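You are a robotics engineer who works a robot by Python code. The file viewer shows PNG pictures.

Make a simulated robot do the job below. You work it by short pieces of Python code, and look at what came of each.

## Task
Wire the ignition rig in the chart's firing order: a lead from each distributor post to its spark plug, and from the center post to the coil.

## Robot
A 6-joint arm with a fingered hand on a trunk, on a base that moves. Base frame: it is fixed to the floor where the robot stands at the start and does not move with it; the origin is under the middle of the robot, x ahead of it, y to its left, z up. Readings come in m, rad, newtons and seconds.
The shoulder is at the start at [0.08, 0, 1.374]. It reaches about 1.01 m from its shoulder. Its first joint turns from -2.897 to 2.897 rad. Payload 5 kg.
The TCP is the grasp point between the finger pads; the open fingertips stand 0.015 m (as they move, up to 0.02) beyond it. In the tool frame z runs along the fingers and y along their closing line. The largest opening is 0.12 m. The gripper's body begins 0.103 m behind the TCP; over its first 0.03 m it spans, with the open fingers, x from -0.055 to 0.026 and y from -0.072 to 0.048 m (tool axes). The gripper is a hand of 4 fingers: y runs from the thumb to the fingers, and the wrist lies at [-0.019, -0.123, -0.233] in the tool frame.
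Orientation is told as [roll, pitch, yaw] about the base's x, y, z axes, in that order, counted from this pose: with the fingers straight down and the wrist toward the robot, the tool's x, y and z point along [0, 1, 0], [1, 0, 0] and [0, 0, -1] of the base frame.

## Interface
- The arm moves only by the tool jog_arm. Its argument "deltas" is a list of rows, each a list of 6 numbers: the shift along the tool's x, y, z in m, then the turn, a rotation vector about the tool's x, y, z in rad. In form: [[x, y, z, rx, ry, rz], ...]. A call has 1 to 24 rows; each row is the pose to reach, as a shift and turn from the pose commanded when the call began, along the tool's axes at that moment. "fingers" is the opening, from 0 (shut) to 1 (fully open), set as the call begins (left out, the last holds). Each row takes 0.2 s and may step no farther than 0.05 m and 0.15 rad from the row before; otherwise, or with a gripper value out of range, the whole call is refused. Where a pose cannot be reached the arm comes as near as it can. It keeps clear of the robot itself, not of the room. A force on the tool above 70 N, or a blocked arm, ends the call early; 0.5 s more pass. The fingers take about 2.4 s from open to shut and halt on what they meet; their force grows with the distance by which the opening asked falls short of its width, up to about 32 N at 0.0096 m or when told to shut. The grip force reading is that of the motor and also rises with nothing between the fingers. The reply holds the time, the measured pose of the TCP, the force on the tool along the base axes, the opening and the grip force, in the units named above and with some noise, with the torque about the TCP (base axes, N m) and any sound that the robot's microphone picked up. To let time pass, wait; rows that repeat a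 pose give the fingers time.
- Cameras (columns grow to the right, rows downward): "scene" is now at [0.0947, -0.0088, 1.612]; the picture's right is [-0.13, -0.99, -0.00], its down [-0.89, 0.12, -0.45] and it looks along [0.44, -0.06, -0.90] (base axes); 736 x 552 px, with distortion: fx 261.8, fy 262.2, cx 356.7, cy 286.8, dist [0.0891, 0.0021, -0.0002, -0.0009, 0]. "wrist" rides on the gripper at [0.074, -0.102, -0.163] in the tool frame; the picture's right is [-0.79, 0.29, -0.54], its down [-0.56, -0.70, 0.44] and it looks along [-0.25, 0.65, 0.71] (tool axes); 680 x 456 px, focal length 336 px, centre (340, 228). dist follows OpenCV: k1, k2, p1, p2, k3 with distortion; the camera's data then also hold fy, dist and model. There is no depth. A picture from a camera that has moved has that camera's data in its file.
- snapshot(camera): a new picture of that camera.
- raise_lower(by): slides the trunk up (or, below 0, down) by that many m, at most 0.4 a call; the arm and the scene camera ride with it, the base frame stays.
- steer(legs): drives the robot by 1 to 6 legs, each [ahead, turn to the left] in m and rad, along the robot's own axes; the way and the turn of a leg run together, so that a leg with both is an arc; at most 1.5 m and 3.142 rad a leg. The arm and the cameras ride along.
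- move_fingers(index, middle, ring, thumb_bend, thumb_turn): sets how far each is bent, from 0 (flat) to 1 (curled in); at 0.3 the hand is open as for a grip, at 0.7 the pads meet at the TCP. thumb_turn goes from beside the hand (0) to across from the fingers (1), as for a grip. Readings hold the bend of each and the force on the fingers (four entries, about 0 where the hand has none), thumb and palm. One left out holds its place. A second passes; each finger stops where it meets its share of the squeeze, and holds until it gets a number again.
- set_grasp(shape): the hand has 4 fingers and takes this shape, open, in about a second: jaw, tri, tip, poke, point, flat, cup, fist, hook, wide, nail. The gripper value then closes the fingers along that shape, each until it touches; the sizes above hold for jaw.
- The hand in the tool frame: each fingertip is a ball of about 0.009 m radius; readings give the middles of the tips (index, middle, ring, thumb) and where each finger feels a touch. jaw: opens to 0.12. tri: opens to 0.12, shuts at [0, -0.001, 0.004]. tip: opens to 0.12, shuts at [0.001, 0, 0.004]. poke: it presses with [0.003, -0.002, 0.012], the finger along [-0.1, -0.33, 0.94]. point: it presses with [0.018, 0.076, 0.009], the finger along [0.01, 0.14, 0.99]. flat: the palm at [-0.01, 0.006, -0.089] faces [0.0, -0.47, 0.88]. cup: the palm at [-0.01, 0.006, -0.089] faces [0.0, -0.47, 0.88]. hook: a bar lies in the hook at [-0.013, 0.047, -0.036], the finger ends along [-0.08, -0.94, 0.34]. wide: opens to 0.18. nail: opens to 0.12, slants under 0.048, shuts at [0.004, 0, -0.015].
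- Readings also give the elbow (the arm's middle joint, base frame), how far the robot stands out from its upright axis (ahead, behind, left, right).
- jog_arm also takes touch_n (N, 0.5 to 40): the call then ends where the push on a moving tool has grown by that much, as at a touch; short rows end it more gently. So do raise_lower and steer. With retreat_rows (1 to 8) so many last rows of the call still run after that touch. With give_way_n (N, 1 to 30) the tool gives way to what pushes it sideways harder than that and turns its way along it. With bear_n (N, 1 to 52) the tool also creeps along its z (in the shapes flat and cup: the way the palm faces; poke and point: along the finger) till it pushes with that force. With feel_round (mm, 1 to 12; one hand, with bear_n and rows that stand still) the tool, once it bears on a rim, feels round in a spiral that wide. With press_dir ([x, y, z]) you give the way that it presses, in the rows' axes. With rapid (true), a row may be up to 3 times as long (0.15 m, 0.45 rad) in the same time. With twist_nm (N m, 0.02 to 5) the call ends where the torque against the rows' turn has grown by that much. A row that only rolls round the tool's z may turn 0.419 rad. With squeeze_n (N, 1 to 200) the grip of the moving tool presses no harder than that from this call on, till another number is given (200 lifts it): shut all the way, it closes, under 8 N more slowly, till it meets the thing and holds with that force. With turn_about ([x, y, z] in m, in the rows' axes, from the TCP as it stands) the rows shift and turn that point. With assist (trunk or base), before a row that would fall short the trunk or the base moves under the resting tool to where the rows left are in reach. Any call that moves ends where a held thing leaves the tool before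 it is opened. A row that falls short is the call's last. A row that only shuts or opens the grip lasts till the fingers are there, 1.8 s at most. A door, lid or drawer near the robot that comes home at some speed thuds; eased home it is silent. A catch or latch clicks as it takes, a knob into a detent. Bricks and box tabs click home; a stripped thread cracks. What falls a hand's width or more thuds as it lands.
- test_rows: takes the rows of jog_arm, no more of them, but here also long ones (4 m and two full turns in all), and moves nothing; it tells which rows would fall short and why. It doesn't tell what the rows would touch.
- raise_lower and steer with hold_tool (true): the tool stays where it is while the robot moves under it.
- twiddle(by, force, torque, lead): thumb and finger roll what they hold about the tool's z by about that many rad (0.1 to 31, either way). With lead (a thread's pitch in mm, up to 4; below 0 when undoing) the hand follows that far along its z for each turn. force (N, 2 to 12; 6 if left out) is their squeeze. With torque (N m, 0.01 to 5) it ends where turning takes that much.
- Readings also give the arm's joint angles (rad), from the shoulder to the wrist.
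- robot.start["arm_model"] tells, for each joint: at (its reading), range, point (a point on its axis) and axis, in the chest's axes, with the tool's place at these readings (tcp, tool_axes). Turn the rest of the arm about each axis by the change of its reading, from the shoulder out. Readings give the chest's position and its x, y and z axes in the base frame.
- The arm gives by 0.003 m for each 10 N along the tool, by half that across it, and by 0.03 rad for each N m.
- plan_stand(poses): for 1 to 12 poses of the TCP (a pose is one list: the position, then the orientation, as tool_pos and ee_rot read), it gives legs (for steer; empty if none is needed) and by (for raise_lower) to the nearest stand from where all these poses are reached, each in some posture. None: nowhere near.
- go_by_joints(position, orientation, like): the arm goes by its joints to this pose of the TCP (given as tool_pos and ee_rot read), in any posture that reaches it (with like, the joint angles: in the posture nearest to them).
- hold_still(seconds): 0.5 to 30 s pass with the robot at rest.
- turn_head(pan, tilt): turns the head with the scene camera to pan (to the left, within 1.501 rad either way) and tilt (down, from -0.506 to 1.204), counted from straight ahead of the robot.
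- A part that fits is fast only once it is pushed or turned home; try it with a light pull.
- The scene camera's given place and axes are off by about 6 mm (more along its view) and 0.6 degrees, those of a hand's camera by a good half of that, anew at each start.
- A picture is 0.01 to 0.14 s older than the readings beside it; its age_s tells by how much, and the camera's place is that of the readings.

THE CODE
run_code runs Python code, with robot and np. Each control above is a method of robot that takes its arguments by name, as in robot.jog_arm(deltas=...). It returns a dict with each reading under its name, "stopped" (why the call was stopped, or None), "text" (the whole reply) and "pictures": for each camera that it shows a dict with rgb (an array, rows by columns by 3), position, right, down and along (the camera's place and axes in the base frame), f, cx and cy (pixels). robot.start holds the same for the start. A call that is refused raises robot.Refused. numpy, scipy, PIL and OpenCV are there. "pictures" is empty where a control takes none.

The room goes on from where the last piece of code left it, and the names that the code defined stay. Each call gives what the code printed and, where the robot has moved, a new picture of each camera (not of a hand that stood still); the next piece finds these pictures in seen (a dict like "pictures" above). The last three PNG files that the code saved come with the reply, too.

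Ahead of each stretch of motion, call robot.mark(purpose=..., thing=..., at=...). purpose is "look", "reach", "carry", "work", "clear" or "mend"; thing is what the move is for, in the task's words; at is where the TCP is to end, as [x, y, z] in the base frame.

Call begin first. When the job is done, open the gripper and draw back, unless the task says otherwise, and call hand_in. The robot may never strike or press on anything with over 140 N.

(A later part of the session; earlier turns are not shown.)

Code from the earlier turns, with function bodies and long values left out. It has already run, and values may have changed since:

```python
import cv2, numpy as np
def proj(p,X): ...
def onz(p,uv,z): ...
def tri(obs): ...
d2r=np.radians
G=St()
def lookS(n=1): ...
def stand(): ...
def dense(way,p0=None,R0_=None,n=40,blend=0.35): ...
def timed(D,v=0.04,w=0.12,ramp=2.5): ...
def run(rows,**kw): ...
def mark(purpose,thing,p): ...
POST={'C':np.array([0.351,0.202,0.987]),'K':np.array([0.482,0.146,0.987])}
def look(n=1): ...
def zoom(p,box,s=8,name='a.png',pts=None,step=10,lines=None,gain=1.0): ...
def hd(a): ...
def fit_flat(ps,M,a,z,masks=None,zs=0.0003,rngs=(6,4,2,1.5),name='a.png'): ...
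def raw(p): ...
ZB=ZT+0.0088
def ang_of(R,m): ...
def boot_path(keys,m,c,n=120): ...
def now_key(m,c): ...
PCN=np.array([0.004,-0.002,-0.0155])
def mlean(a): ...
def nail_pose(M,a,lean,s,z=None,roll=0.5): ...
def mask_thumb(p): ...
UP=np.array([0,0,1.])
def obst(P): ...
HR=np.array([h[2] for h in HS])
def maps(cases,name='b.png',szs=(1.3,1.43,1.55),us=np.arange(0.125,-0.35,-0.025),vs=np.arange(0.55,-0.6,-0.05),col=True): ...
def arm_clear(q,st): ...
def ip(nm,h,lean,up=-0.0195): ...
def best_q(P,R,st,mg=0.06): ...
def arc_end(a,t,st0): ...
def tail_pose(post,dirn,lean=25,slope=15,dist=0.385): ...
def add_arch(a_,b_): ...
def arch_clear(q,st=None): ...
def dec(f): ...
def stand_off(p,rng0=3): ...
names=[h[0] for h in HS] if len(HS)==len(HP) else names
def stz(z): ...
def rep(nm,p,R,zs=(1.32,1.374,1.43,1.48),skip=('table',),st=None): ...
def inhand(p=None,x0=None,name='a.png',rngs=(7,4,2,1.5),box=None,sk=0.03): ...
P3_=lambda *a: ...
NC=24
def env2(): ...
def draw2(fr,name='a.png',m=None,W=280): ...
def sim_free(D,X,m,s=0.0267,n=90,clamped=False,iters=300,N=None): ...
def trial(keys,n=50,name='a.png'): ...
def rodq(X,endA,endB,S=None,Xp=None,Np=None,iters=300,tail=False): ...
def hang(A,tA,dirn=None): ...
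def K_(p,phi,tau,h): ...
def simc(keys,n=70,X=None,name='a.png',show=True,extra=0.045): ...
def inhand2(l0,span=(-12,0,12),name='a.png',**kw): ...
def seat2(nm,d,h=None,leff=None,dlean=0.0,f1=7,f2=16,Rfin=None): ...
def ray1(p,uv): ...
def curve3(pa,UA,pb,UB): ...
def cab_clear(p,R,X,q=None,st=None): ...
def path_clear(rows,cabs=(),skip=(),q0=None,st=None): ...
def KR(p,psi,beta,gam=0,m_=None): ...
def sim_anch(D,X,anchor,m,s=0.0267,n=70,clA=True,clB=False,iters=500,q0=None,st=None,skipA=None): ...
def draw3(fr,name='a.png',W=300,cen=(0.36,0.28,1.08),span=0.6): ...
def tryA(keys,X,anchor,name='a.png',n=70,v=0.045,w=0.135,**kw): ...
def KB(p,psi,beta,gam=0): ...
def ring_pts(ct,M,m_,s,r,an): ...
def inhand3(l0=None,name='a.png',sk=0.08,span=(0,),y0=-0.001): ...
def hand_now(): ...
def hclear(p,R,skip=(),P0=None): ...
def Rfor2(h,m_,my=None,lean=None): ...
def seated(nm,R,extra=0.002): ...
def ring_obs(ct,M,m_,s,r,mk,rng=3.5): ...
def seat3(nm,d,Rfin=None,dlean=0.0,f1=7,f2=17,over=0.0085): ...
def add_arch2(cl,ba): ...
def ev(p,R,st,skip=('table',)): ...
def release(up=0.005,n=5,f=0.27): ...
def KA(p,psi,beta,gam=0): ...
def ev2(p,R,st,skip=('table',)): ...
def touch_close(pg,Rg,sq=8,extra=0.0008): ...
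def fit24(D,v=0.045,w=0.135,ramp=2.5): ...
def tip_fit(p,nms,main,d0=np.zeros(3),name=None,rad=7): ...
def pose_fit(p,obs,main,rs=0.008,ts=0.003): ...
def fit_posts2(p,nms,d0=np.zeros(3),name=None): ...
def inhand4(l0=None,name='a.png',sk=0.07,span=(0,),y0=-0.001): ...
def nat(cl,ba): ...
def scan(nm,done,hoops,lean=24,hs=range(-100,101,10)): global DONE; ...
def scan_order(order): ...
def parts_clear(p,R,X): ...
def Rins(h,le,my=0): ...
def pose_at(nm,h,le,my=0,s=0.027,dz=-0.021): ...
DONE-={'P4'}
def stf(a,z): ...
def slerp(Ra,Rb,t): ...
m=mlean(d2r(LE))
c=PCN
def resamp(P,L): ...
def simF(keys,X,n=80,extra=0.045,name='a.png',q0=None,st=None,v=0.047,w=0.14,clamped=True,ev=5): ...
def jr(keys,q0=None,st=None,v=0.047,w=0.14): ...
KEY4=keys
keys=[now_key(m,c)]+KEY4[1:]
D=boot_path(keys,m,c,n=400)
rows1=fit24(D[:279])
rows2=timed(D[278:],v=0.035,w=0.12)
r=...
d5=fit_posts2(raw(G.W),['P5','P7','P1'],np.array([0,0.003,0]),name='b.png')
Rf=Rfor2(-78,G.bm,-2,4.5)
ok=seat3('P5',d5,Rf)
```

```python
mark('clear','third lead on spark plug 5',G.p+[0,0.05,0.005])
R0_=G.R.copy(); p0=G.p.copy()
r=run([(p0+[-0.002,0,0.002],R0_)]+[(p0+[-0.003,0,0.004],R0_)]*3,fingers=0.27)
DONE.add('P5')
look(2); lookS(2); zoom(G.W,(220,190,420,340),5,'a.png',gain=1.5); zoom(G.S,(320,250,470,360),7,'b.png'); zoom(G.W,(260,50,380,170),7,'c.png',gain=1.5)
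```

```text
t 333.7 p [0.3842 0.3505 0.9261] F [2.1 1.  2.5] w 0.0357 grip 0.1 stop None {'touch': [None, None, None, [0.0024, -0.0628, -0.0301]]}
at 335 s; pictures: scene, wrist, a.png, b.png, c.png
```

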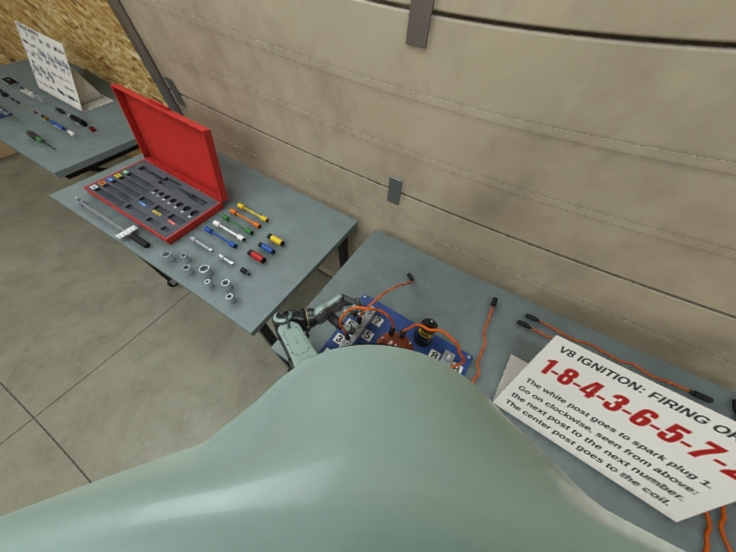

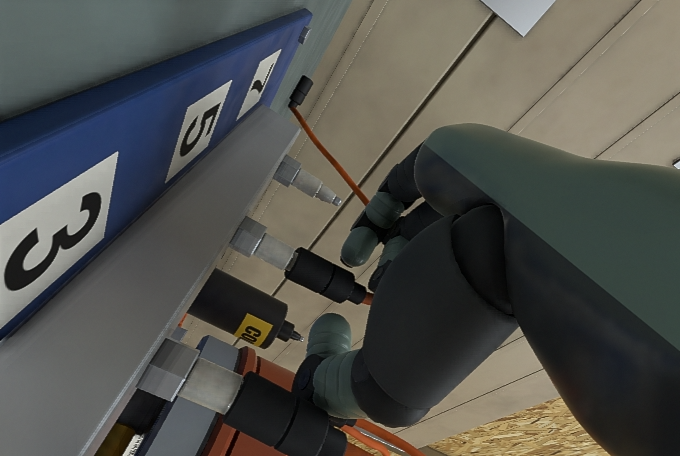

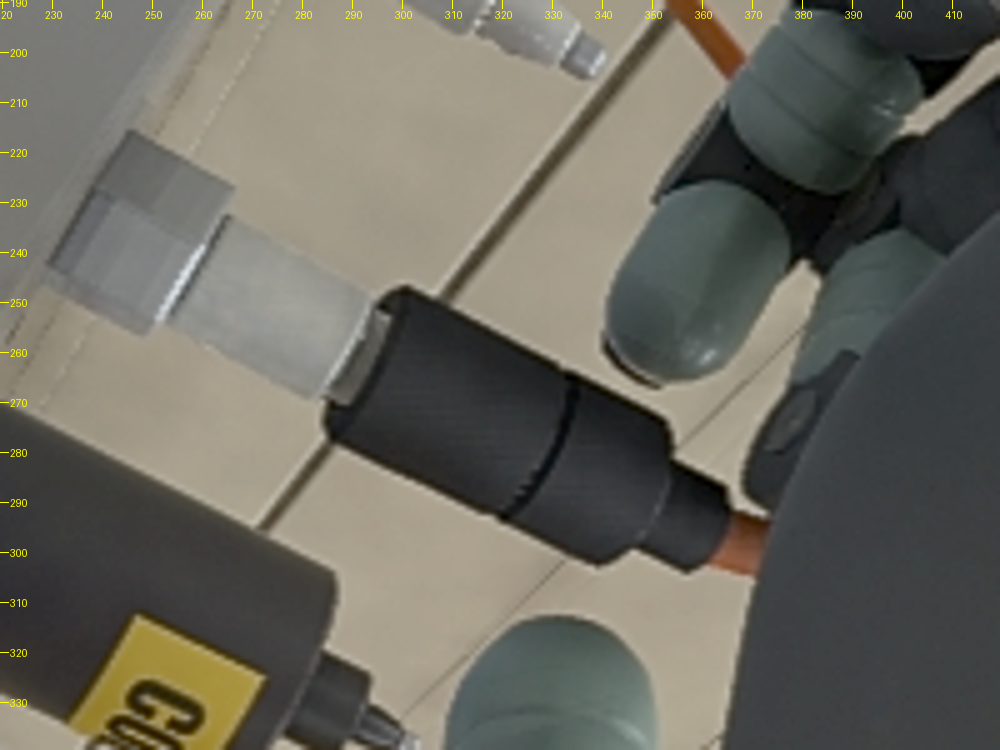

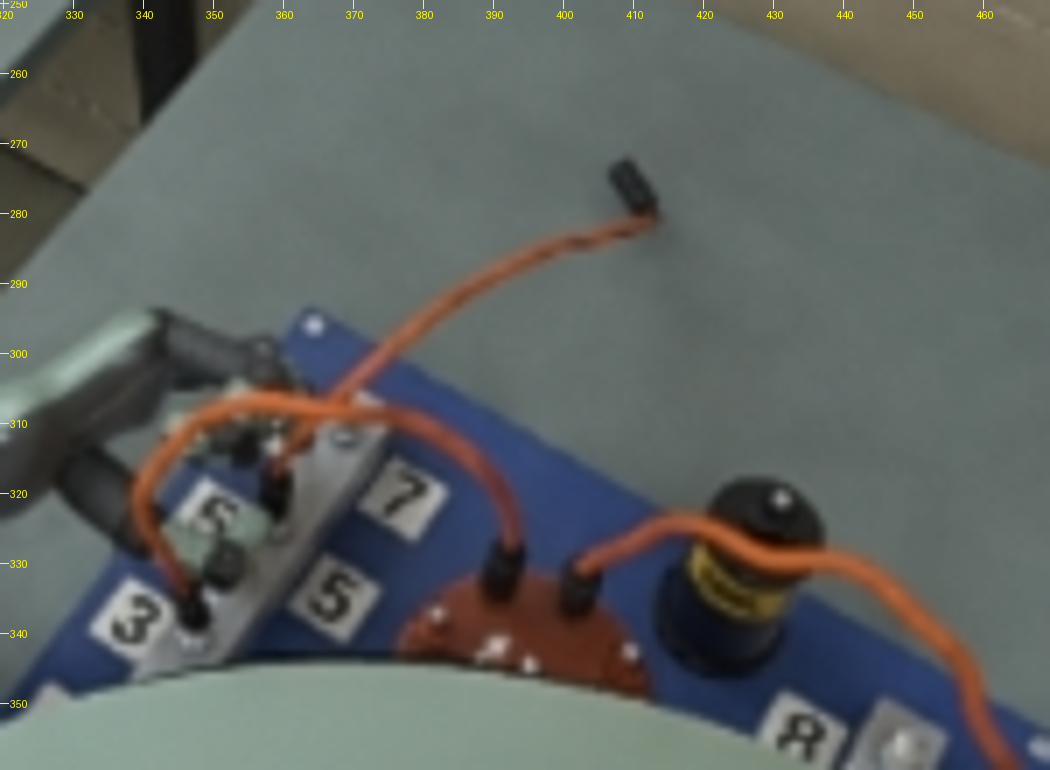

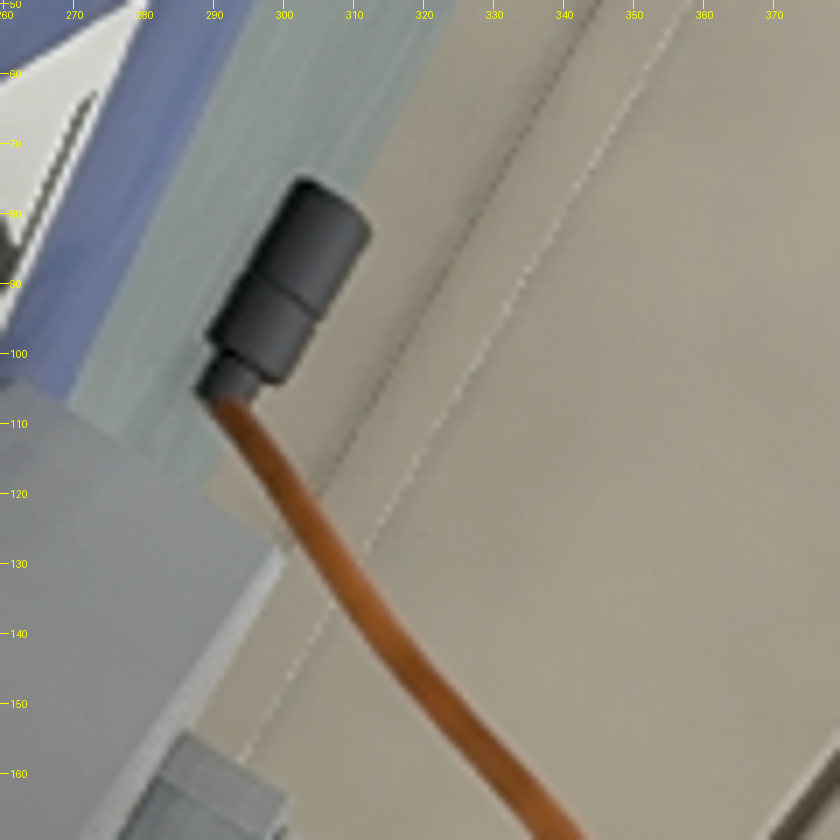

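```python
Wr=raw(G.W)
print('scene',onz(G.S,(408.3,273),ZB).round(4),onz(G.S,(412.6,280.2),ZB).round(4))
print('wrist',onz(Wr,(307.5,78.5),ZB).round(4),onz(Wr,(291.5,106.5),ZB).round(4))
print('tri',tri([(G.S,(408.3,273)),(Wr,(307.5,78.5))]),tri([(G.S,(412.6,280.2)),(Wr,(291.5,106.5))]))
# scene offset from known things
for k in ('K','P7','P8','D5'): print(k,proj(G.S,POST[k]).round(1))
print(onz(G.S,(431,320.7),POST['K'][2])-POST['K'],onz(G.S,(368.5,310.8),POST['P7'][2])-POST['P7'],onz(G.S,(448,356),POST['P8'][2])-POST['P8'],onz(G.S,(409.3,342.5),POST['D5'][2])-POST['D5'])
print(hclear(G.p,G.R))
```

```text
scene [0.7281 0.3382 0.8283] [0.7051 0.3055 0.8283]
wrist [0.7509 0.322  0.8283] [0.7307 0.2821 0.8283]
tri (array([0.7234, 0.3346, 0.832 ]), [0.0031, 0.0031]) (array([0.6986, 0.3008, 0.8331]), [0.0044, 0.0044])
K [[431.2 324. ]]
P7 [[368.1 308.8]]
P8 [[451.2 358.5]]
D5 [[409.4 346.4]]
[0.01   0.0055 0.    ] [-0.006  -0.0055 -0.    ] [0.0018 0.0116 0.    ] [0.0107 0.006  0.    ]
[(0.0046, 'thumb', 'P5'), (0.0049, 'thumb', 'P3')]
at 335 s; pictures: none, as the robot has not moved
```

```python
Mt=np.array([0.7205,0.333,ZB]); at=d2r(57)
A5=POST['P5']+[0,0,0.023]; Bt=Mt-0.0425*hd(at); Bt[2]=0.826
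t_=np.linspace(0,1,NC+1)[:,None]
X5=(1-t_)**3*A5+3*t_*(1-t_)**2*(A5+[0,0,0.12])+3*t_*t_*(1-t_)*(Bt+[-0.1,0,0.08])+t_**3*Bt
X5=rodq(X5,[A5,UP],[Bt,None],iters=3000)[0]
print(X5[::3].round(3))
zoom(G.S,(320,250,470,360),7,'b.png',lines=[proj(G.S,X5)])
zoom(Wr,(260,50,460,330),3,'c.png',lines=[proj(Wr,X5)])
for le in (15,20,25):
    p,R=nail_pose(Mt,at,le,0.0265,roll=1.2)
    P0=hand_now(); 
    Xd=np.concatenate([np.linspace(a,b,5) for a,b in zip(X5[:-1],X5[1:])])
    dd=(np.linalg.norm((p+P0@R.T)[:,None]-Xd[None],axis=2)-HR[:,None]-0.0035).min(1)
    print('lean',le,'cable',dd.min().round(4),names[dd.argmin()])
    for a_,z in ((0,1.50),(0,1.47),(0.02,1.50),(0.04,1.52),(0.06,1.54)):
        print('   ',a_,z,ev2(p,R,stf(a_,z)))
```

```text
[[0.378 0.366 0.931]
 [0.403 0.361 0.97 ]
 [0.451 0.351 0.976]
 [0.496 0.341 0.961]
 [0.538 0.332 0.937]
 [0.578 0.323 0.91 ]
 [0.618 0.314 0.882]
 [0.657 0.306 0.854]
 [0.697 0.297 0.826]]
lean 15 cable 0.0063 thumb
    0 1.5 q2 0.52 q3 0.78 q6 -0.77 q7 1.25 c (0.023, 'fore', 'D3') ar [0.026, -0.007]
    0 1.47 q2 0.48 q3 0.94 q6 -0.88 q7 1.18 c (-0.001, 'fore', 'D3') ar [0.015, -0.017]
    0.02 1.5 q2 0.44 q3 0.91 q6 -0.81 q7 1.21 c (0.013, 'fore', 'D3') ar [0.022, -0.012]
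    0.04 1.52 q2 0.40 q3 0.92 q6 -0.78 q7 1.23 c (0.02, 'fore', 'D3') ar [0.026, -0.011]
    0.06 1.54 q2 0.36 q3 0.92 q6 -0.74 q7 1.24 c (0.028, 'fore', 'D3') ar [0.032, -0.008]
lean 20 cable 0.003 thumb
    0 1.5 q2 0.48 q3 0.83 q6 -0.70 q7 1.25 c (0.013, 'fore', 'D3') ar [0.014, -0.012]
    0 1.47 q2 0.44 q3 0.98 q6 -0.81 q7 1.18 c (-0.009, 'fore', 'D3') ar [0.004, -0.021]
    0.02 1.5 q2 0.40 q3 0.95 q6 -0.74 q7 1.21 c (0.005, 'fore', 'D3') ar [0.011, -0.016]
    0.04 1.52 q2 0.36 q3 0.95 q6 -0.70 q7 1.23 c (0.012, 'fore', 'D3') ar [0.016, -0.014]
    0.06 1.54 q2 0.33 q3 0.94 q6 -0.66 q7 1.24 c (0.02, 'fore', 'D3') ar [0.021, -0.011]
lean 25 cable -0.0005 thumb
    0 1.5 q2 0.44 q3 0.86 q6 -0.62 q7 1.25 c (0.003, 'fore', 'D3') ar [-0.0, -0.017]
    0 1.47 q2 0.41 q3 1.01 q6 -0.73 q7 1.18 c (-0.012, 'fore', 'D3') ar [-0.01, -0.025]
    0.02 1.5 q2 0.37 q3 0.97 q6 -0.66 q7 1.21 c (-0.002, 'fore', 'D3') ar [-0.003, -0.021]
    0.04 1.52 q2 0.33 q3 0.97 q6 -0.62 q7 1.22 c (0.003, 'fore', 'D3') ar [0.002, -0.019]
    0.06 1.54 q2 0.30 q3 0.96 q6 -0.57 q7 1.24 c (0.009, 'fore', 'D3') ar [0.007, -0.015]
at 335 s; pictures: b.png, c.png
```

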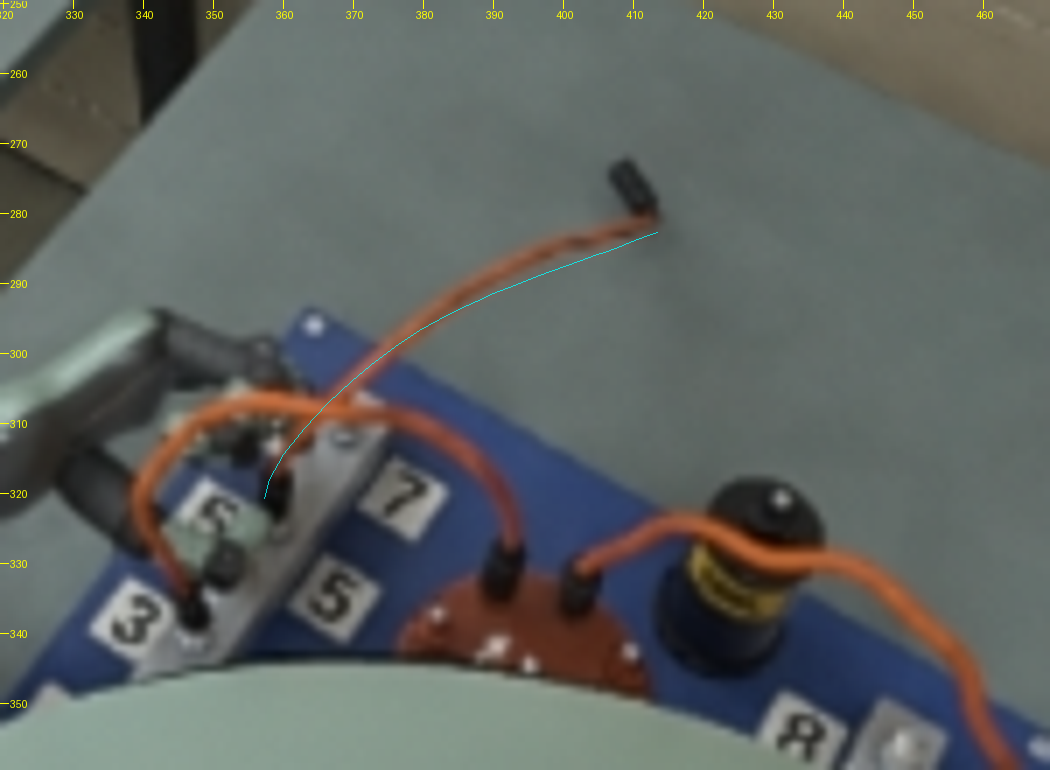

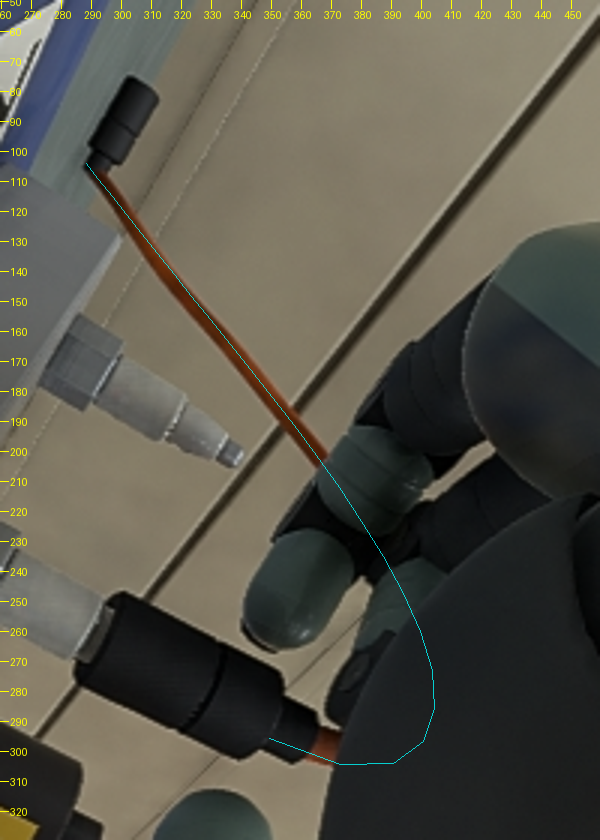

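```python
LE=19; m=mlean(d2r(LE))
pg,Rg=nail_pose(Mt,at,LE,0.0265,roll=1.2); q_g=best_q(pg,Rg,stand())
k0=(pg+Rg@PCN,)+tuple(ang_of(Rg,m))
BK=-0.15; sh=np.r_[BK*np.cos(stand()[2]),BK*np.sin(stand()[2]),0]
def simA(segs,X,anchor,q0,name='a.png',clA=True,clB=False,n=30,ev=6,pick=None,cen=(0.42,0.26,1.08)):
    """segs: list of (D, st). st may be 'ride' (base drive)"""
    O=[]; q=q0
    for D,st in segs:
        if st is not None:
            rows=timed(D,v=0.045,w=0.135); cc=path_clear(rows,q0=q,st=st,skip=('table',))
            if cc:
                Q=np.array(cc['qs']); print('   q2 min %.2f q3 %.2f..%.2f q6 min %.2f q7 %.2f..%.2f'%(Q[:,1].min(),Q[:,2].min(),Q[:,2].max(),Q[:,4].min(),Q[:,5].min(),Q[:,5].max()))
            o_=sim_anch(D,X,anchor,m,n=n,clA=clA,clB=clB,q0=q,st=st)
            if cc: q=cc['q']
            stl=st
        else:
            o_=sim_anch(D,X,anchor,m,n=10,clA=clA,clB=clB,q0=q,st=stl)
        X=o_[-1][0]; O+=o_
    for o in O[::ev]+[O[-1]]:
        pc=parts_clear(o[2],o[3],o[0][:-1])
        print((o[2]+o[3]@PCN).round(3),'dist %.3f'%np.linalg.norm(o[0][0]-o[0][-1]),'dir',o[5].round(2),'mom %.1f F %.0f'%(o[4],o[6]),'gap %.3f %s'%tuple(pc),'top %.3f'%o[0][:,2].max())
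    N=len(O); draw3([O[i] for i in (pick or (N//5,2*N//5,3*N//5,4*N//5,N-1))],name,cen=cen)
    return O,q
K1=[k0,KB((0.685,0.312,0.93),64,0,0),KB((0.625,0.32,1.08),100,5,0),KB((0.56,0.305,1.18),142,18,0)]
D1=boot_path(K1,m,c,n=300)
Dd=[(D1[-1][0]+sh*t,D1[-1][1]) for t in np.linspace(0,1,30)]
kd=(K1[-1][0]+sh,)+tuple(K1[-1][1:])
D5=POST['D5']
K2=[kd,KB((0.385,0.195,1.19),182,42,0),KB((0.347,0.168,1.155),212,72,0),KB((0.348,0.163,1.08),221,86,0),KB((0.362,0.168,1.048),222,88,0),KB(D5+[0,0,0.052],222,88,0)]
D2=boot_path(K2,m,c,n=300)
D3=[(D2[-1][0]-[0,0,z],D2[-1][1]) for z in np.linspace(0,0.044,20)]
stB=stf(BK,1.50)
O,q_=simA([(D1,stand()),(Dd,None),(D2+D3,stB)],X5,'P5',q_g)
```

```text
rows 16 clear (0.016, 'fore', 'D3', 0) joint margin 0.08 max step 0.20 end q [ 0.37  0.49  1.97  0.48 -1.93 -0.48]
   P6D4 hand [0.1212, 'flange'] 3 arm 0.015 1
   P3D3 hand [0.1059, 'flange'] 3 arm -0.014 1
   q2 min 0.32 q3 0.87..1.97 q6 min -1.93 q7 -0.48..1.22
row 3 of 19 unreachable [0.4156 0.2152 1.1735] last q [ 0.3912  0.485   2.0062  0.5445 -1.9879 -0.6833]
[0.706 0.311 0.83 ] dist 0.342 dir [-0.1  -0.79 -0.61] mom 1.1 F 149 gap 0.002 thumb top 0.978
[0.69  0.312 0.909] dist 0.314 dir [-0.07 -0.75 -0.66] mom -0.1 F 20 gap -0.000 thumb top 1.018
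[0.667 0.314 0.985] dist 0.298 dir [-0.07 -0.79 -0.61] mom -0.2 F 62 gap -0.000 thumb top 1.060
[0.636 0.319 1.058] dist 0.296 dir [-0.05 -0.92 -0.37] mom -0.2 F 82 gap -0.000 thumb top 1.096
[0.598 0.317 1.128] dist 0.309 dir [-0.02 -1.    0.05] mom -0.4 F 160 gap -0.000 thumb top 1.131
[0.56  0.305 1.18 ] dist 0.327 dir [ 0.1  -0.82  0.56] mom -1.7 F 276 gap -0.000 thumb top 1.185
[0.469 0.256 1.18 ] dist 0.299 dir [-0.03 -0.93  0.37] mom 1.8 F 244 gap 0.001 thumb top 1.185
[0.417 0.223 1.186] dist 0.305 dir [-0.15 -0.59  0.79] mom 1.5 F 153 gap 0.006 thumb top 1.192
[0.385 0.195 1.19 ] dist 0.320 dir [ 0.32 -0.48  0.81] mom 1.4 F 146 gap 0.001 thumb top 1.201
[0.349 0.171 1.165] dist 0.315 dir [-0.4   0.82  0.41] mom 0.9 F 87 gap 0.010 idx top 1.180
[0.348 0.163 1.092] dist 0.270 dir [-0.7   0.58  0.4 ] mom 1.1 F 96 gap 0.015 idx top 1.145
[0.375 0.176 1.028] dist 0.221 dir [-0.9   0.42  0.07] mom 1.1 F 106 gap 0.016 mid top 1.128
[0.375 0.176 0.993] dist 0.205 dir [-0.95  0.29 -0.08] mom 1.1 F 107 gap 0.015 mid top 1.114
at 335 s; pictures: a.png
```

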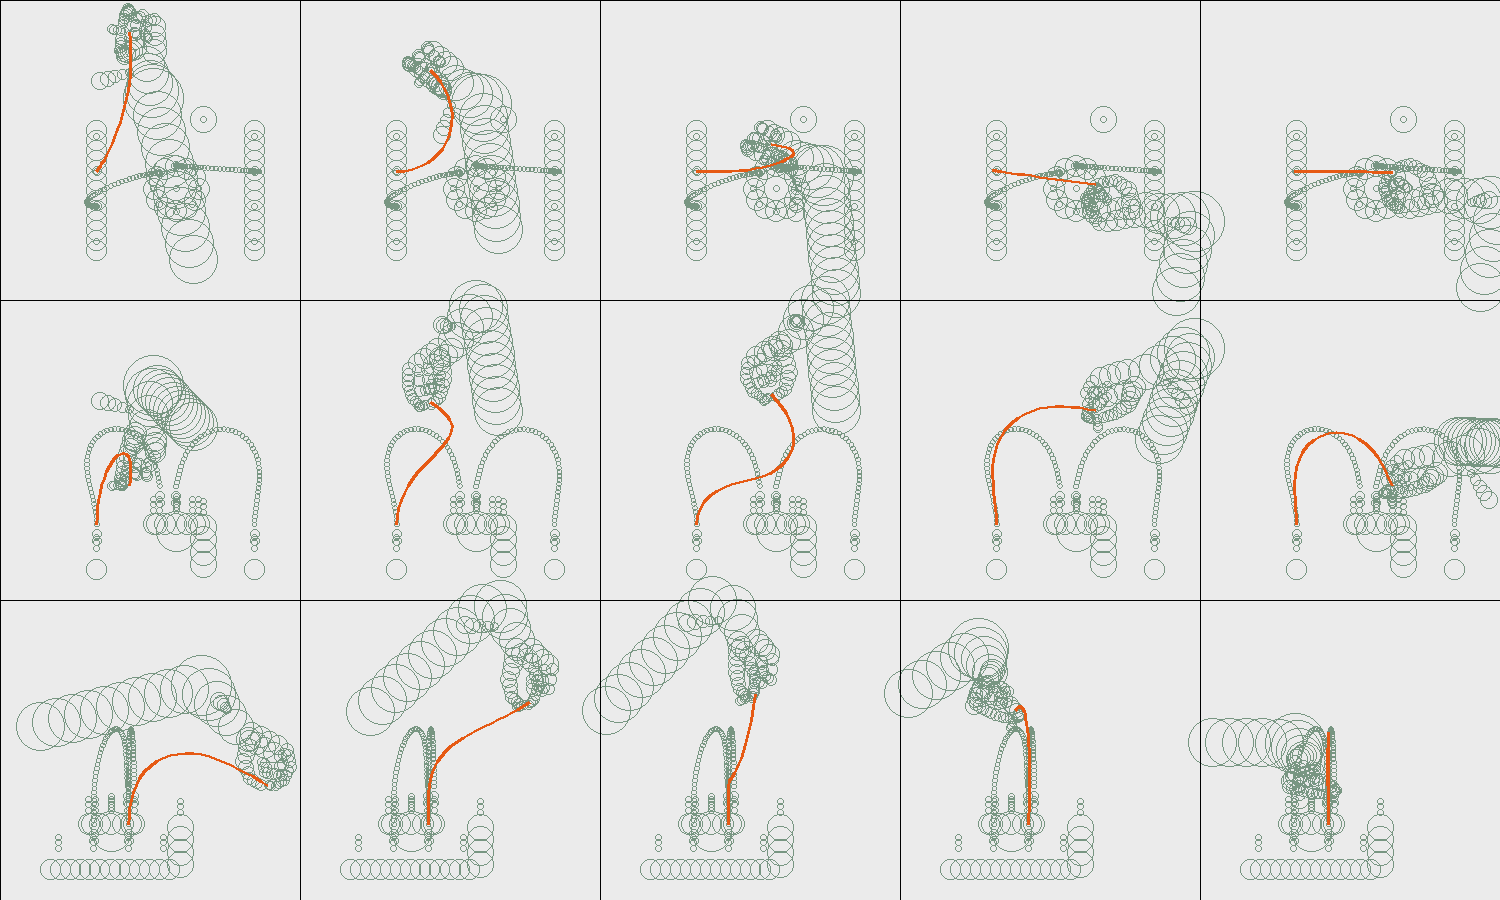

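```python
def q6at(p,psi,beta,gam,st):
    P,R=KR(p,psi,beta,gam); q=best_q(P,R,st,0.0)
    return None if q is None else q
for st_ in (stf(-0.15,1.50),stf(-0.2,1.52)):
  for p in ((0.42,0.31,1.26),(0.37,0.24,1.24)):
    print(np.round(st_,2),p)
    for psi in (90,120,150,180,210):
        o=[]
        for beta,gam in ((0,0),(0,-20),(0,-40),(20,0),(20,-20),(40,0),(40,-20),(60,0),(60,-20)):
            q=q6at(p,psi,beta,gam,st_); o.append('%d/%d:%s'%(beta,gam,'  -  ' if q is None else '%.2f'%q[4]))
        print('  ',psi,' '.join(o))
```

```text
[-0.16  0.02  0.5   1.5 ] (0.42, 0.31, 1.26)
   90 0/0:-1.98 0/-20:  -   0/-40:  -   20/0:  -   20/-20:  -   40/0:  -   40/-20:  -   60/0:-1.99 60/-20:  -  
   120 0/0:-1.98 0/-20:  -   0/-40:  -   20/0:  -   20/-20:  -   40/0:-1.99 40/-20:  -   60/0:-1.83 60/-20:  -  
   150 0/0:  -   0/-20:  -   0/-40:  -   20/0:  -   20/-20:  -   40/0:-1.98 40/-20:  -   60/0:-1.77 60/-20:-1.91
   180 0/0:  -   0/-20:  -   0/-40:  -   20/0:  -   20/-20:  -   40/0:  -   40/-20:  -   60/0:-1.80 60/-20:-1.88
   210 0/0:  -   0/-20:  -   0/-40:  -   20/0:  -   20/-20:  -   40/0:  -   40/-20:  -   60/0:-1.92 60/-20:-1.93
[-0.16  0.02  0.5   1.5 ] (0.37, 0.24, 1.24)
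   90 0/0:  -   0/-20:  -   0/-40:  -   20/0:  -   20/-20:  -   40/0:  -   40/-20:  -   60/0:  -   60/-20:  -  
   120 0/0:  -   0/-20:  -   0/-40:  -   20/0:  -   20/-20:  -   40/0:  -   40/-20:  -   60/0:-1.88 60/-20:  -  
   150 0/0:  -   0/-20:  -   0/-40:  -   20/0:  -   20/-20:  -   40/0:  -   40/-20:  -   60/0:-1.82 60/-20:-1.97
   180 0/0:  -   0/-20:  -   0/-40:  -   20/0:  -   20/-20:  -   40/0:  -   40/-20:  -   60/0:-1.87 60/-20:-1.95
   210 0/0:  -   0/-20:  -   0/-40:  -   20/0:  -   20/-20:  -   40/0:  -   40/-20:  -   60/0:  -   60/-20:-2.01
[-0.2  -0.    0.5   1.52] (0.42, 0.31, 1.26)
   90 0/0:-1.84 0/-20:  -   0/-40:  -   20/0:-1.95 20/-20:  -   40/0:-1.95 40/-20:  -   60/0:-1.90 60/-20:  -  
   120 0/0:-1.85 0/-20:  -   0/-40:  -   20/0:-1.90 20/-20:  -   40/0:-1.85 40/-20:  -   60/0:-1.72 60/-20:-1.92
   150 0/0:-1.94 0/-20:  -   0/-40:  -   20/0:-1.92 20/-20:  -   40/0:-1.83 40/-20:-2.00 60/0:-1.63 60/-20:-1.78
   180 0/0:  -   0/-20:  -   0/-40:  -   20/0:  -   20/-20:  -   40/0:-1.90 40/-20:-2.00 60/0:-1.67 60/-20:-1.74
   210 0/0:  -   0/-20:  -   0/-40:  -   20/0:  -   20/-20:  -   40/0:  -   40/-20:  -   60/0:-1.83 60/-20:-1.80
[-0.2  -0.    0.5   1.52] (0.37, 0.24, 1.24)
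   90 0/0:-1.91 0/-20:  -   0/-40:  -   20/0:  -   20/-20:  -   40/0:  -   40/-20:  -   60/0:-1.95 60/-20:  -  
   120 0/0:-1.94 0/-20:  -   0/-40:  -   20/0:-1.99 20/-20:  -   40/0:-1.93 40/-20:  -   60/0:-1.77 60/-20:-1.98
   150 0/0:  -   0/-20:  -   0/-40:  -   20/0:  -   20/-20:  -   40/0:-1.92 40/-20:  -   60/0:-1.69 60/-20:-1.85
   180 0/0:  -   0/-20:  -   0/-40:  -   20/0:  -   20/-20:  -   40/0:-2.00 40/-20:  -   60/0:-1.75 60/-20:-1.81
   210 0/0:  -   0/-20:  -   0/-40:  -   20/0:  -   20/-20:  -   40/0:  -   40/-20:  -   60/0:-1.92 60/-20:-1.88
at 335 s; pictures: none, as the robot has not moved
```

```python
BK=-0.18; sh=np.r_[BK*np.cos(stand()[2]),BK*np.sin(stand()[2]),0]
K1=[k0,KB((0.69,0.315,0.95),59,0,0),KB((0.625,0.335,1.12),70,0,6),KB((0.565,0.355,1.225),88,0,18)]
D1=boot_path(K1,m,c,n=300)
Dd=[(D1[-1][0]+sh*t,D1[-1][1]) for t in np.linspace(0,1,30)]
kd=(K1[-1][0]+sh,)+tuple(K1[-1][1:])
K2=[kd,KB((0.375,0.215,1.225),135,28,18),KB((0.347,0.17,1.175),190,62,16),KB((0.346,0.162,1.09),212,84,9),KB((0.361,0.168,1.048),218,88,4),KB(D5+[0,0,0.052],220,88,2)]
D2=boot_path(K2,m,c,n=300)
D3=[(D2[-1][0]-[0,0,z],D2[-1][1]) for z in np.linspace(0,0.044,20)]
stB=stf(BK,1.50)
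O,q_=simA([(D1,stand()),(Dd,None),(D2+D3,stB)],X5,'P5',q_g,ev=4,pick=(29,39,44,50,69))
```

```text
rows 13 clear (0.017, 'fore', 'D3', 0) joint margin 0.30 max step 0.18 end q [ 0.12  0.27  2.27 -0.08 -1.53  0.43]
   P6D4 hand [0.1292, 'flange'] 0 arm 0.018 0
   P3D3 hand [0.1136, 'flange'] 3 arm -0.012 1
   q2 min 0.27 q3 0.87..2.27 q6 min -1.53 q7 0.43..1.23
rows 24 clear (0.002, 'idx', 'C', 23) joint margin 0.15 max step 0.24 end q [ 0.71  0.14  1.51  1.29 -1.65 -2.85]
   P6D4 hand [0.0098, 'thumb'] 19 arm 0.055 23
   P3D3 hand [0.042, 'idx'] 22 arm 0.242 23
   q2 min 0.11 q3 1.51..2.28 q6 min -1.86 q7 -2.85..0.40
[0.706 0.311 0.83 ] dist 0.342 dir [-0.1  -0.79 -0.61] mom 1.1 F 149 gap 0.002 thumb top 0.978
[0.7   0.312 0.889] dist 0.324 dir [-0.09 -0.78 -0.62] mom 0.1 F 14 gap 0.001 thumb top 1.005
[0.691 0.315 0.947] dist 0.312 dir [-0.07 -0.78 -0.62] mom -0.1 F 35 gap 0.001 thumb top 1.035
[0.675 0.319 1.003] dist 0.305 dir [-0.07 -0.81 -0.58] mom -0.1 F 59 gap 0.000 thumb top 1.067
[0.653 0.326 1.058] dist 0.302 dir [-0.05 -0.86 -0.51] mom 0.0 F 73 gap 0.000 thumb top 1.100
[0.629 0.334 1.112] dist 0.308 dir [-0.04 -0.92 -0.38] mom 0.2 F 79 gap 0.000 thumb top 1.131
[0.602 0.342 1.164] dist 0.323 dir [-0.03 -0.98 -0.21] mom 0.4 F 79 gap -0.000 thumb top 1.164
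[0.573 0.352 1.213] dist 0.343 dir [-0.02 -1.   -0.01] mom 0.4 F 77 gap -0.000 thumb top 1.213
[0.527 0.334 1.225] dist 0.333 dir [-0.02 -1.   -0.04] mom 0.6 F 92 gap -0.000 thumb top 1.225
[0.456 0.296 1.225] dist 0.316 dir [-0.02 -1.    0.06] mom -0.4 F 285 gap -0.000 thumb top 1.225
[0.407 0.269 1.225] dist 0.316 dir [ 0.09 -0.88  0.47] mom -2.9 F 482 gap -0.001 thumb top 1.225
[0.389 0.238 1.225] dist 0.330 dir [ 0.57 -0.35  0.74] mom -5.4 F 490 gap -0.000 thumb top 1.229
[0.373 0.212 1.225] dist 0.343 dir [0.26 0.77 0.59] mom 0.1 F 128 gap -0.000 idx top 1.233
[0.357 0.189 1.21 ] dist 0.342 dir [0.21 0.87 0.44] mom 0.7 F 82 gap -0.000 idx top 1.221
[0.347 0.171 1.178] dist 0.326 dir [-0.22  0.85  0.47] mom 0.9 F 84 gap 0.007 idx top 1.192
[0.346 0.163 1.118] dist 0.287 dir [-0.59  0.67  0.45] mom 1.1 F 92 gap 0.013 idx top 1.155
[0.356 0.166 1.057] dist 0.246 dir [-0.82  0.5   0.27] mom 1.2 F 100 gap 0.017 idx top 1.135
[0.375 0.176 1.007] dist 0.211 dir [-0.94  0.35 -0.02] mom 1.1 F 107 gap 0.016 mid top 1.120
[0.375 0.176 0.993] dist 0.206 dir [-0.95  0.29 -0.08] mom 1.1 F 107 gap 0.015 mid top 1.114
at 335 s; pictures: a.png
```

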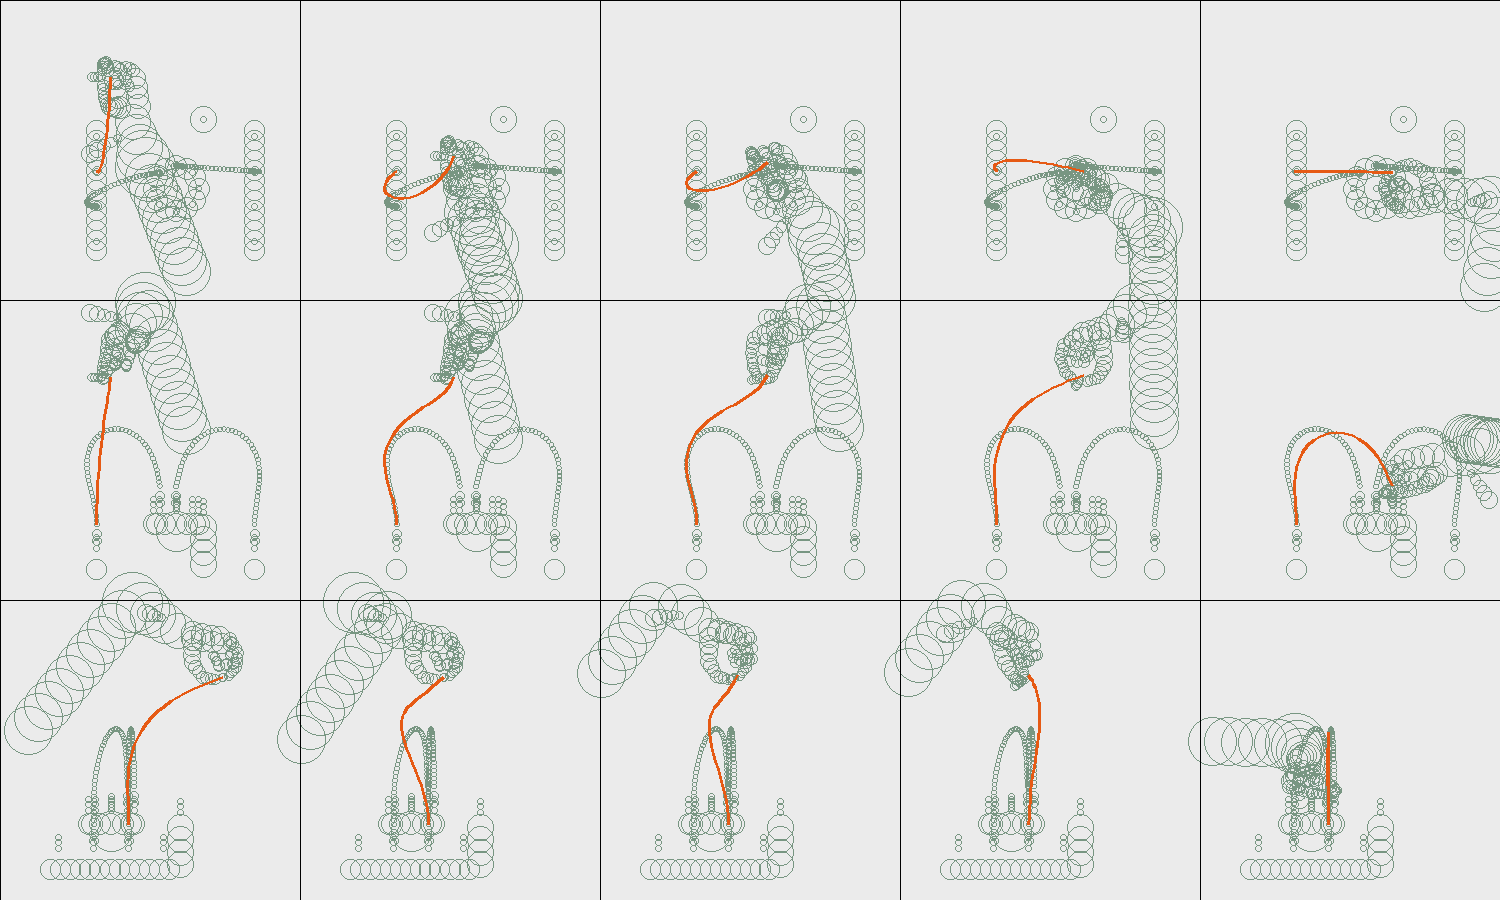

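```python
K1=[k0,KB((0.69,0.315,0.95),59,0,0),KB((0.632,0.33,1.125),72,0,5),KB((0.572,0.338,1.245),100,6,16)]
D1=boot_path(K1,m,c,n=300)
Dd=[(D1[-1][0]+sh*t,D1[-1][1]) for t in np.linspace(0,1,30)]
kd=(K1[-1][0]+sh,)+tuple(K1[-1][1:])
K2=[kd,KB((0.378,0.205,1.245),142,34,18),KB((0.347,0.168,1.18),192,64,16),KB((0.346,0.162,1.09),212,84,9),KB((0.361,0.168,1.048),218,88,4),KB(D5+[0,0,0.052],220,88,2)]
D2=boot_path(K2,m,c,n=300)
D3=[(D2[-1][0]-[0,0,z],D2[-1][1]) for z in np.linspace(0,0.044,20)]
O,q_=simA([(D1,stand()),(Dd,None),(D2+D3,stB)],X5,'P5',q_g,ev=3,pick=(29,39,44,50,69))
```

```text
rows 14 clear (0.017, 'fore', 'D3', 0) joint margin 0.32 max step 0.18 end q [ 0.24  0.37  2.24  0.13 -1.68  0.18]
   P6D4 hand [0.1291, 'flange'] 0 arm 0.018 0
   P3D3 hand [0.1135, 'flange'] 3 arm -0.012 1
   q2 min 0.33 q3 0.87..2.24 q6 min -1.68 q7 0.18..1.23
rows 22 clear (0.002, 'idx', 'C', 21) joint margin 0.14 max step 0.25 end q [ 0.71  0.14  1.51  1.29 -1.65 -2.85]
   P6D4 hand [0.0085, 'thumb'] 17 arm 0.055 21
   P3D3 hand [0.0419, 'idx'] 20 arm 0.242 21
   q2 min 0.11 q3 1.51..2.27 q6 min -1.87 q7 -2.85..0.15
[0.706 0.311 0.83 ] dist 0.342 dir [-0.1  -0.79 -0.61] mom 1.1 F 149 gap 0.002 thumb top 0.978
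[0.702 0.312 0.875] dist 0.328 dir [-0.09 -0.78 -0.62] mom 0.2 F 33 gap 0.001 thumb top 0.999
[0.695 0.314 0.922] dist 0.316 dir [-0.07 -0.77 -0.63] mom -0.1 F 19 gap 0.001 thumb top 1.022
[0.687 0.316 0.966] dist 0.310 dir [-0.07 -0.79 -0.6 ] mom -0.2 F 44 gap 0.001 thumb top 1.045
[0.675 0.319 1.01 ] dist 0.306 dir [-0.07 -0.82 -0.56] mom -0.1 F 59 gap 0.001 thumb top 1.069
[0.66  0.323 1.053] dist 0.307 dir [-0.06 -0.87 -0.48] mom -0.0 F 69 gap 0.001 thumb top 1.094
[0.644 0.327 1.095] dist 0.313 dir [-0.05 -0.93 -0.37] mom 0.1 F 73 gap 0.001 thumb top 1.117
[0.627 0.331 1.138] dist 0.324 dir [-0.03 -0.98 -0.2 ] mom 0.3 F 74 gap -0.000 thumb top 1.142
[0.608 0.334 1.178] dist 0.340 dir [-0.02 -1.   -0.01] mom 0.3 F 71 gap -0.000 thumb top 1.179
[0.587 0.337 1.22 ] dist 0.360 dir [ 0.   -0.96  0.26] mom 0.2 F 81 gap -0.000 thumb top 1.221
[0.572 0.338 1.245] dist 0.374 dir [ 0.04 -0.87  0.48] mom -0.2 F 92 gap -0.000 thumb top 1.247
[0.517 0.308 1.245] dist 0.354 dir [ 0.01 -0.95  0.32] mom 0.2 F 134 gap -0.000 thumb top 1.247
[0.463 0.279 1.245] dist 0.343 dir [ 0.01 -0.97  0.19] mom 1.8 F 278 gap -0.000 thumb top 1.247
[0.414 0.252 1.245] dist 0.343 dir [ 0.55 -0.37  0.74] mom -3.1 F 302 gap -0.000 thumb top 1.247
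[0.403 0.237 1.245] dist 0.350 dir [ 0.56 -0.36  0.75] mom -3.3 F 339 gap -0.000 thumb top 1.249
[0.388 0.218 1.245] dist 0.359 dir [0.41 0.53 0.74] mom -0.2 F 139 gap -0.000 idx top 1.252
[0.375 0.201 1.244] dist 0.366 dir [0.35 0.61 0.71] mom -0.0 F 108 gap -0.000 idx top 1.254
[0.361 0.186 1.23 ] dist 0.360 dir [0.26 0.75 0.61] mom 0.4 F 77 gap -0.000 idx top 1.241
[0.35  0.173 1.2  ] dist 0.342 dir [-0.03  0.84  0.54] mom 0.8 F 78 gap 0.004 idx top 1.213
[0.346 0.165 1.158] dist 0.314 dir [-0.38  0.76  0.52] mom 1.0 F 86 gap 0.010 idx top 1.174
[0.346 0.162 1.113] dist 0.284 dir [-0.61  0.65  0.45] mom 1.1 F 93 gap 0.014 idx top 1.153
[0.351 0.164 1.068] dist 0.254 dir [-0.79  0.52  0.32] mom 1.2 F 98 gap 0.017 idx top 1.138
[0.375 0.176 1.035] dist 0.225 dir [-0.89  0.45  0.1 ] mom 1.1 F 105 gap 0.017 mid top 1.130
[0.375 0.176 0.993] dist 0.206 dir [-0.95  0.29 -0.08] mom 1.1 F 107 gap 0.015 mid top 1.114
[0.375 0.176 0.993] dist 0.206 dir [-0.95  0.29 -0.08] mom 1.1 F 107 gap 0.015 mid top 1.114
at 335 s; pictures: a.png
```

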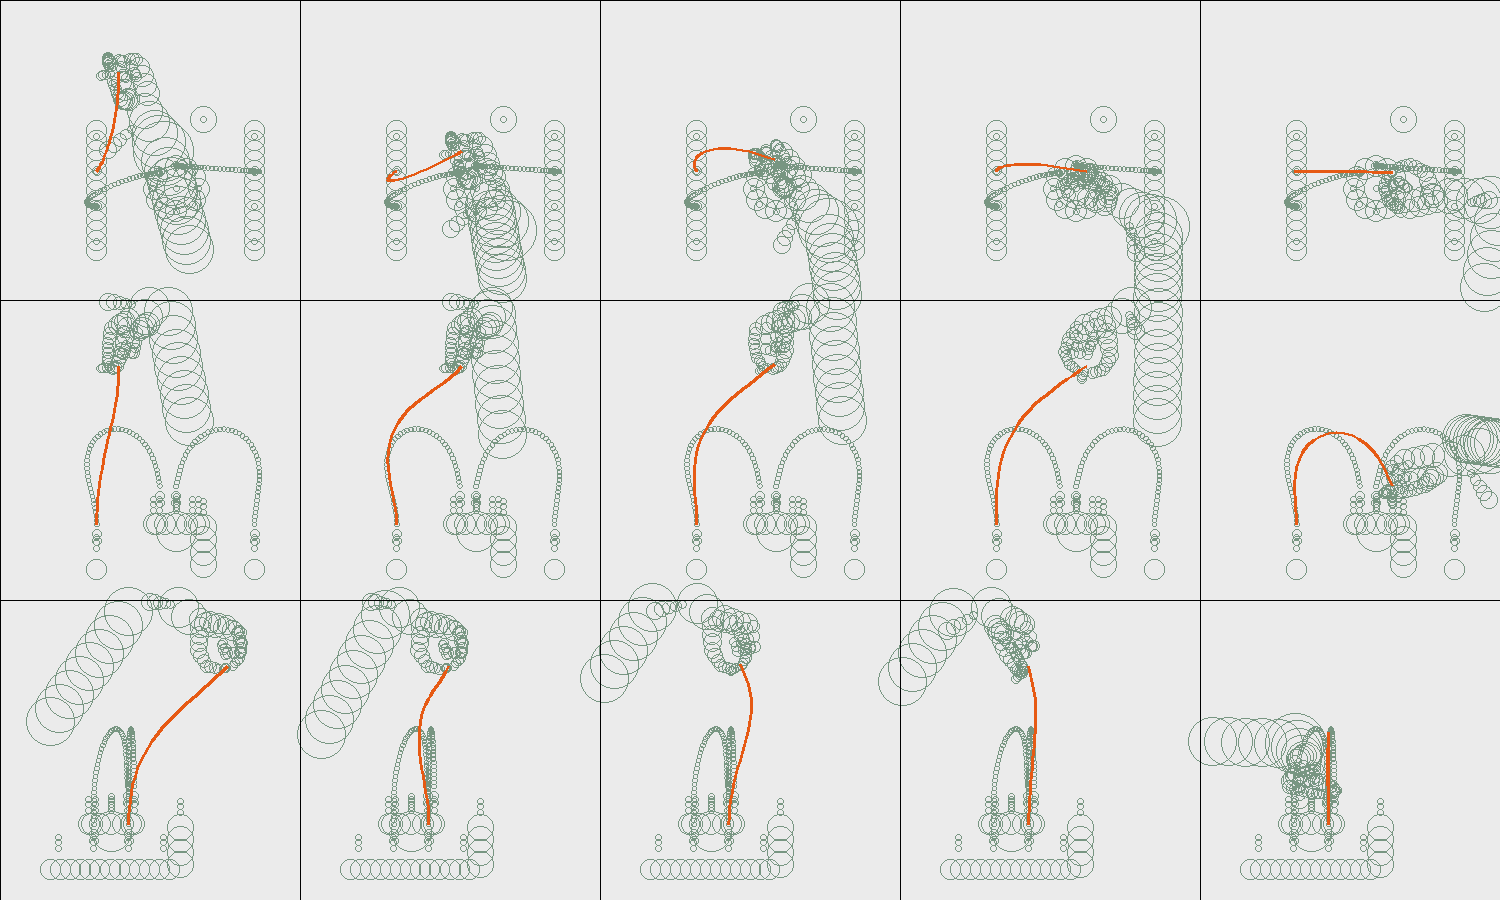

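```python
R0_=G.R.copy(); p0=G.p.copy(); zb=-R0_[:,2].copy(); zb[2]=0; zb/=np.linalg.norm(zb)
way=[(p0+zb*0.02+[0.005,0,0.002],R0_),(p0+zb*0.07+[0.022,0,0.02],slerp(R0_,Rg,0.04)),(np.array([0.47,0.46,1.05]),slerp(R0_,Rg,0.35)),(np.array([0.61,0.42,1.07]),slerp(R0_,Rg,0.75)),(np.array([0.70,0.335,0.97]),Rg),(pg+[0,0,0.05],Rg)]
rows=fit24(dense(way))
cc=path_clear(rows,cabs=[('own',X5)],skip=('table',))
for (p,R),q in zip(rows,cc['qs']): print(p.round(3),q.round(2),list(arch_clear(q).values()),hclear(p,R)[0],cab_clear(p,R,X5))
```

```text
rows 21 clear (-0.003, 'thumb', 'P5', 0) joint margin 0.13 max step 0.14 end q [ 0.19  0.43  1.05 -0.38 -0.88  1.15]
   own hand [0.0009, 'thumb'] 0 arm 0.081 20
   P6D4 hand [0.1357, 'flange'] 20 arm 0.023 20
   P3D3 hand [0.0199, 'thumb'] 0 arm -0.007 20
[0.385 0.359 0.93 ] [-0.68  0.3   0.9  -1.4  -1.86  0.48] [0.174, 0.024] (0.0045, 'thumb', 'P5') [0.0009, 'thumb']
[0.388 0.384 0.936] [-0.69  0.37  0.82 -1.38 -1.87  0.51] [0.194, 0.041] (0.0187, 'thumb', 'P5') [0.0188, 'thumb']
[0.396 0.419 0.954] [-0.7   0.46  0.78 -1.35 -1.88  0.55] [0.221, 0.073] (0.0504, 'thumb', 'P5') [0.0529, 'thumb']
[0.413 0.43  0.975] [-0.66  0.46  0.92 -1.33 -1.88  0.53] [0.228, 0.087] (0.0677, 'thumb', 'P5') [0.0677, 'thumb']
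[0.429 0.438 0.997] [-0.63  0.46  1.03 -1.3  -1.88  0.52] [0.236, 0.101] (0.0892, 'thumb', 'P5') [0.0831, 'thumb']
[0.446 0.447 1.018] [-0.6   0.48  1.13 -1.26 -1.88  0.53] [0.231, 0.104] (0.114, 'thumb', 'P5') [0.1009, 'thumb']
[0.464 0.452 1.036] [-0.56  0.5   1.21 -1.21 -1.87  0.55] [0.224, 0.099] (0.1362, 'thumb', 'P5') [0.1165, 'thumb']
[0.484 0.453 1.048] [-0.51  0.51  1.28 -1.16 -1.86  0.58] [0.215, 0.092] (0.1542, 'thumb', 'P5') [0.1273, 'thumb']
[0.506 0.449 1.055] [-0.46  0.51  1.34 -1.09 -1.83  0.62] [0.204, 0.082] (0.1688, 'thumb', 'P5') [0.1341, 'thumb']
[0.529 0.443 1.058] [-0.4   0.51  1.4  -1.02 -1.8   0.67] [0.191, 0.071] (0.1792, 'thumb', 'P7') [0.1388, 'thumb']
[0.552 0.436 1.062] [-0.34  0.51  1.44 -0.94 -1.77  0.72] [0.177, 0.062] (0.1881, 'thumb', 'P7') [0.145, 'thumb']
[0.576 0.429 1.064] [-0.28  0.51  1.48 -0.86 -1.73  0.77] [0.164, 0.054] (0.1985, 'thumb', 'P7') [0.1519, 'thumb']
[0.599 0.42  1.062] [-0.21  0.51  1.5  -0.77 -1.68  0.83] [0.15, 0.044] (0.2066, 'thumb', 'P7') [0.1556, 'thumb']
[0.622 0.406 1.052] [-0.14  0.49  1.52 -0.67 -1.61  0.9 ] [0.135, 0.035] (0.2083, 'idx', 'wall') [0.1534, 'thumb']
[0.646 0.386 1.03 ] [-0.05  0.46  1.51 -0.57 -1.51  0.96] [0.117, 0.026] (0.186, 'idx', 'wall') [0.1413, 'thumb']
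[0.67  0.363 1.003] [ 0.03  0.44  1.47 -0.47 -1.38  1.02] [0.094, 0.019] (0.1639, 'idx', 'wall') [0.1263, 'thumb']
[0.692 0.342 0.974] [ 0.12  0.42  1.4  -0.38 -1.23  1.06] [0.066, 0.014] (0.1438, 'idx', 'wall') [0.1107, 'thumb']
[0.703 0.327 0.936] [ 0.16  0.41  1.29 -0.35 -1.1   1.09] [0.047, 0.006] (0.1225, 'idx', 'table') [0.0842, 'thumb']
[0.706 0.318 0.896] [ 0.18  0.42  1.17 -0.36 -0.99  1.12] [0.033, -0.003] (0.0833, 'idx', 'table') [0.0541, 'thumb']
[0.708 0.313 0.872] [ 0.19  0.43  1.09 -0.37 -0.91  1.14] [0.025, -0.006] (0.0588, 'idx', 'table') [0.0354, 'thumb']
[0.708 0.311 0.864] [ 0.19  0.43  1.05 -0.38 -0.88  1.15] [0.023, -0.006] (0.051, 'idx', 'table') [0.0295, 'thumb']
at 335 s; pictures: none, as the robot has not moved
```

```python
way[0]=(p0+zb*0.02+[0.003,0,0.002],R0_)
rows=fit24(dense(way),v=0.04)
mark('reach','third lead, its free boot',pg)
r=run(rows)
look(2)
Mt,at=fit_flat([raw(G.W)],Mt,at,0.8286,[mask_thumb(G.W)],zs=0.0004,name='a.png')
```

```text
t 339.3 p [0.7071 0.3123 0.8598] F [-0.6 -0.7  0.1] w 0.0334 grip 0.0 stop None {}
boot [0.7164 0.3307 0.8812 0.8286] deg 50.5 sd [0.0003 0.0005 0.0423 0.0004] (10, 0.29)
at 339 s; pictures: scene, wrist, a.png
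```

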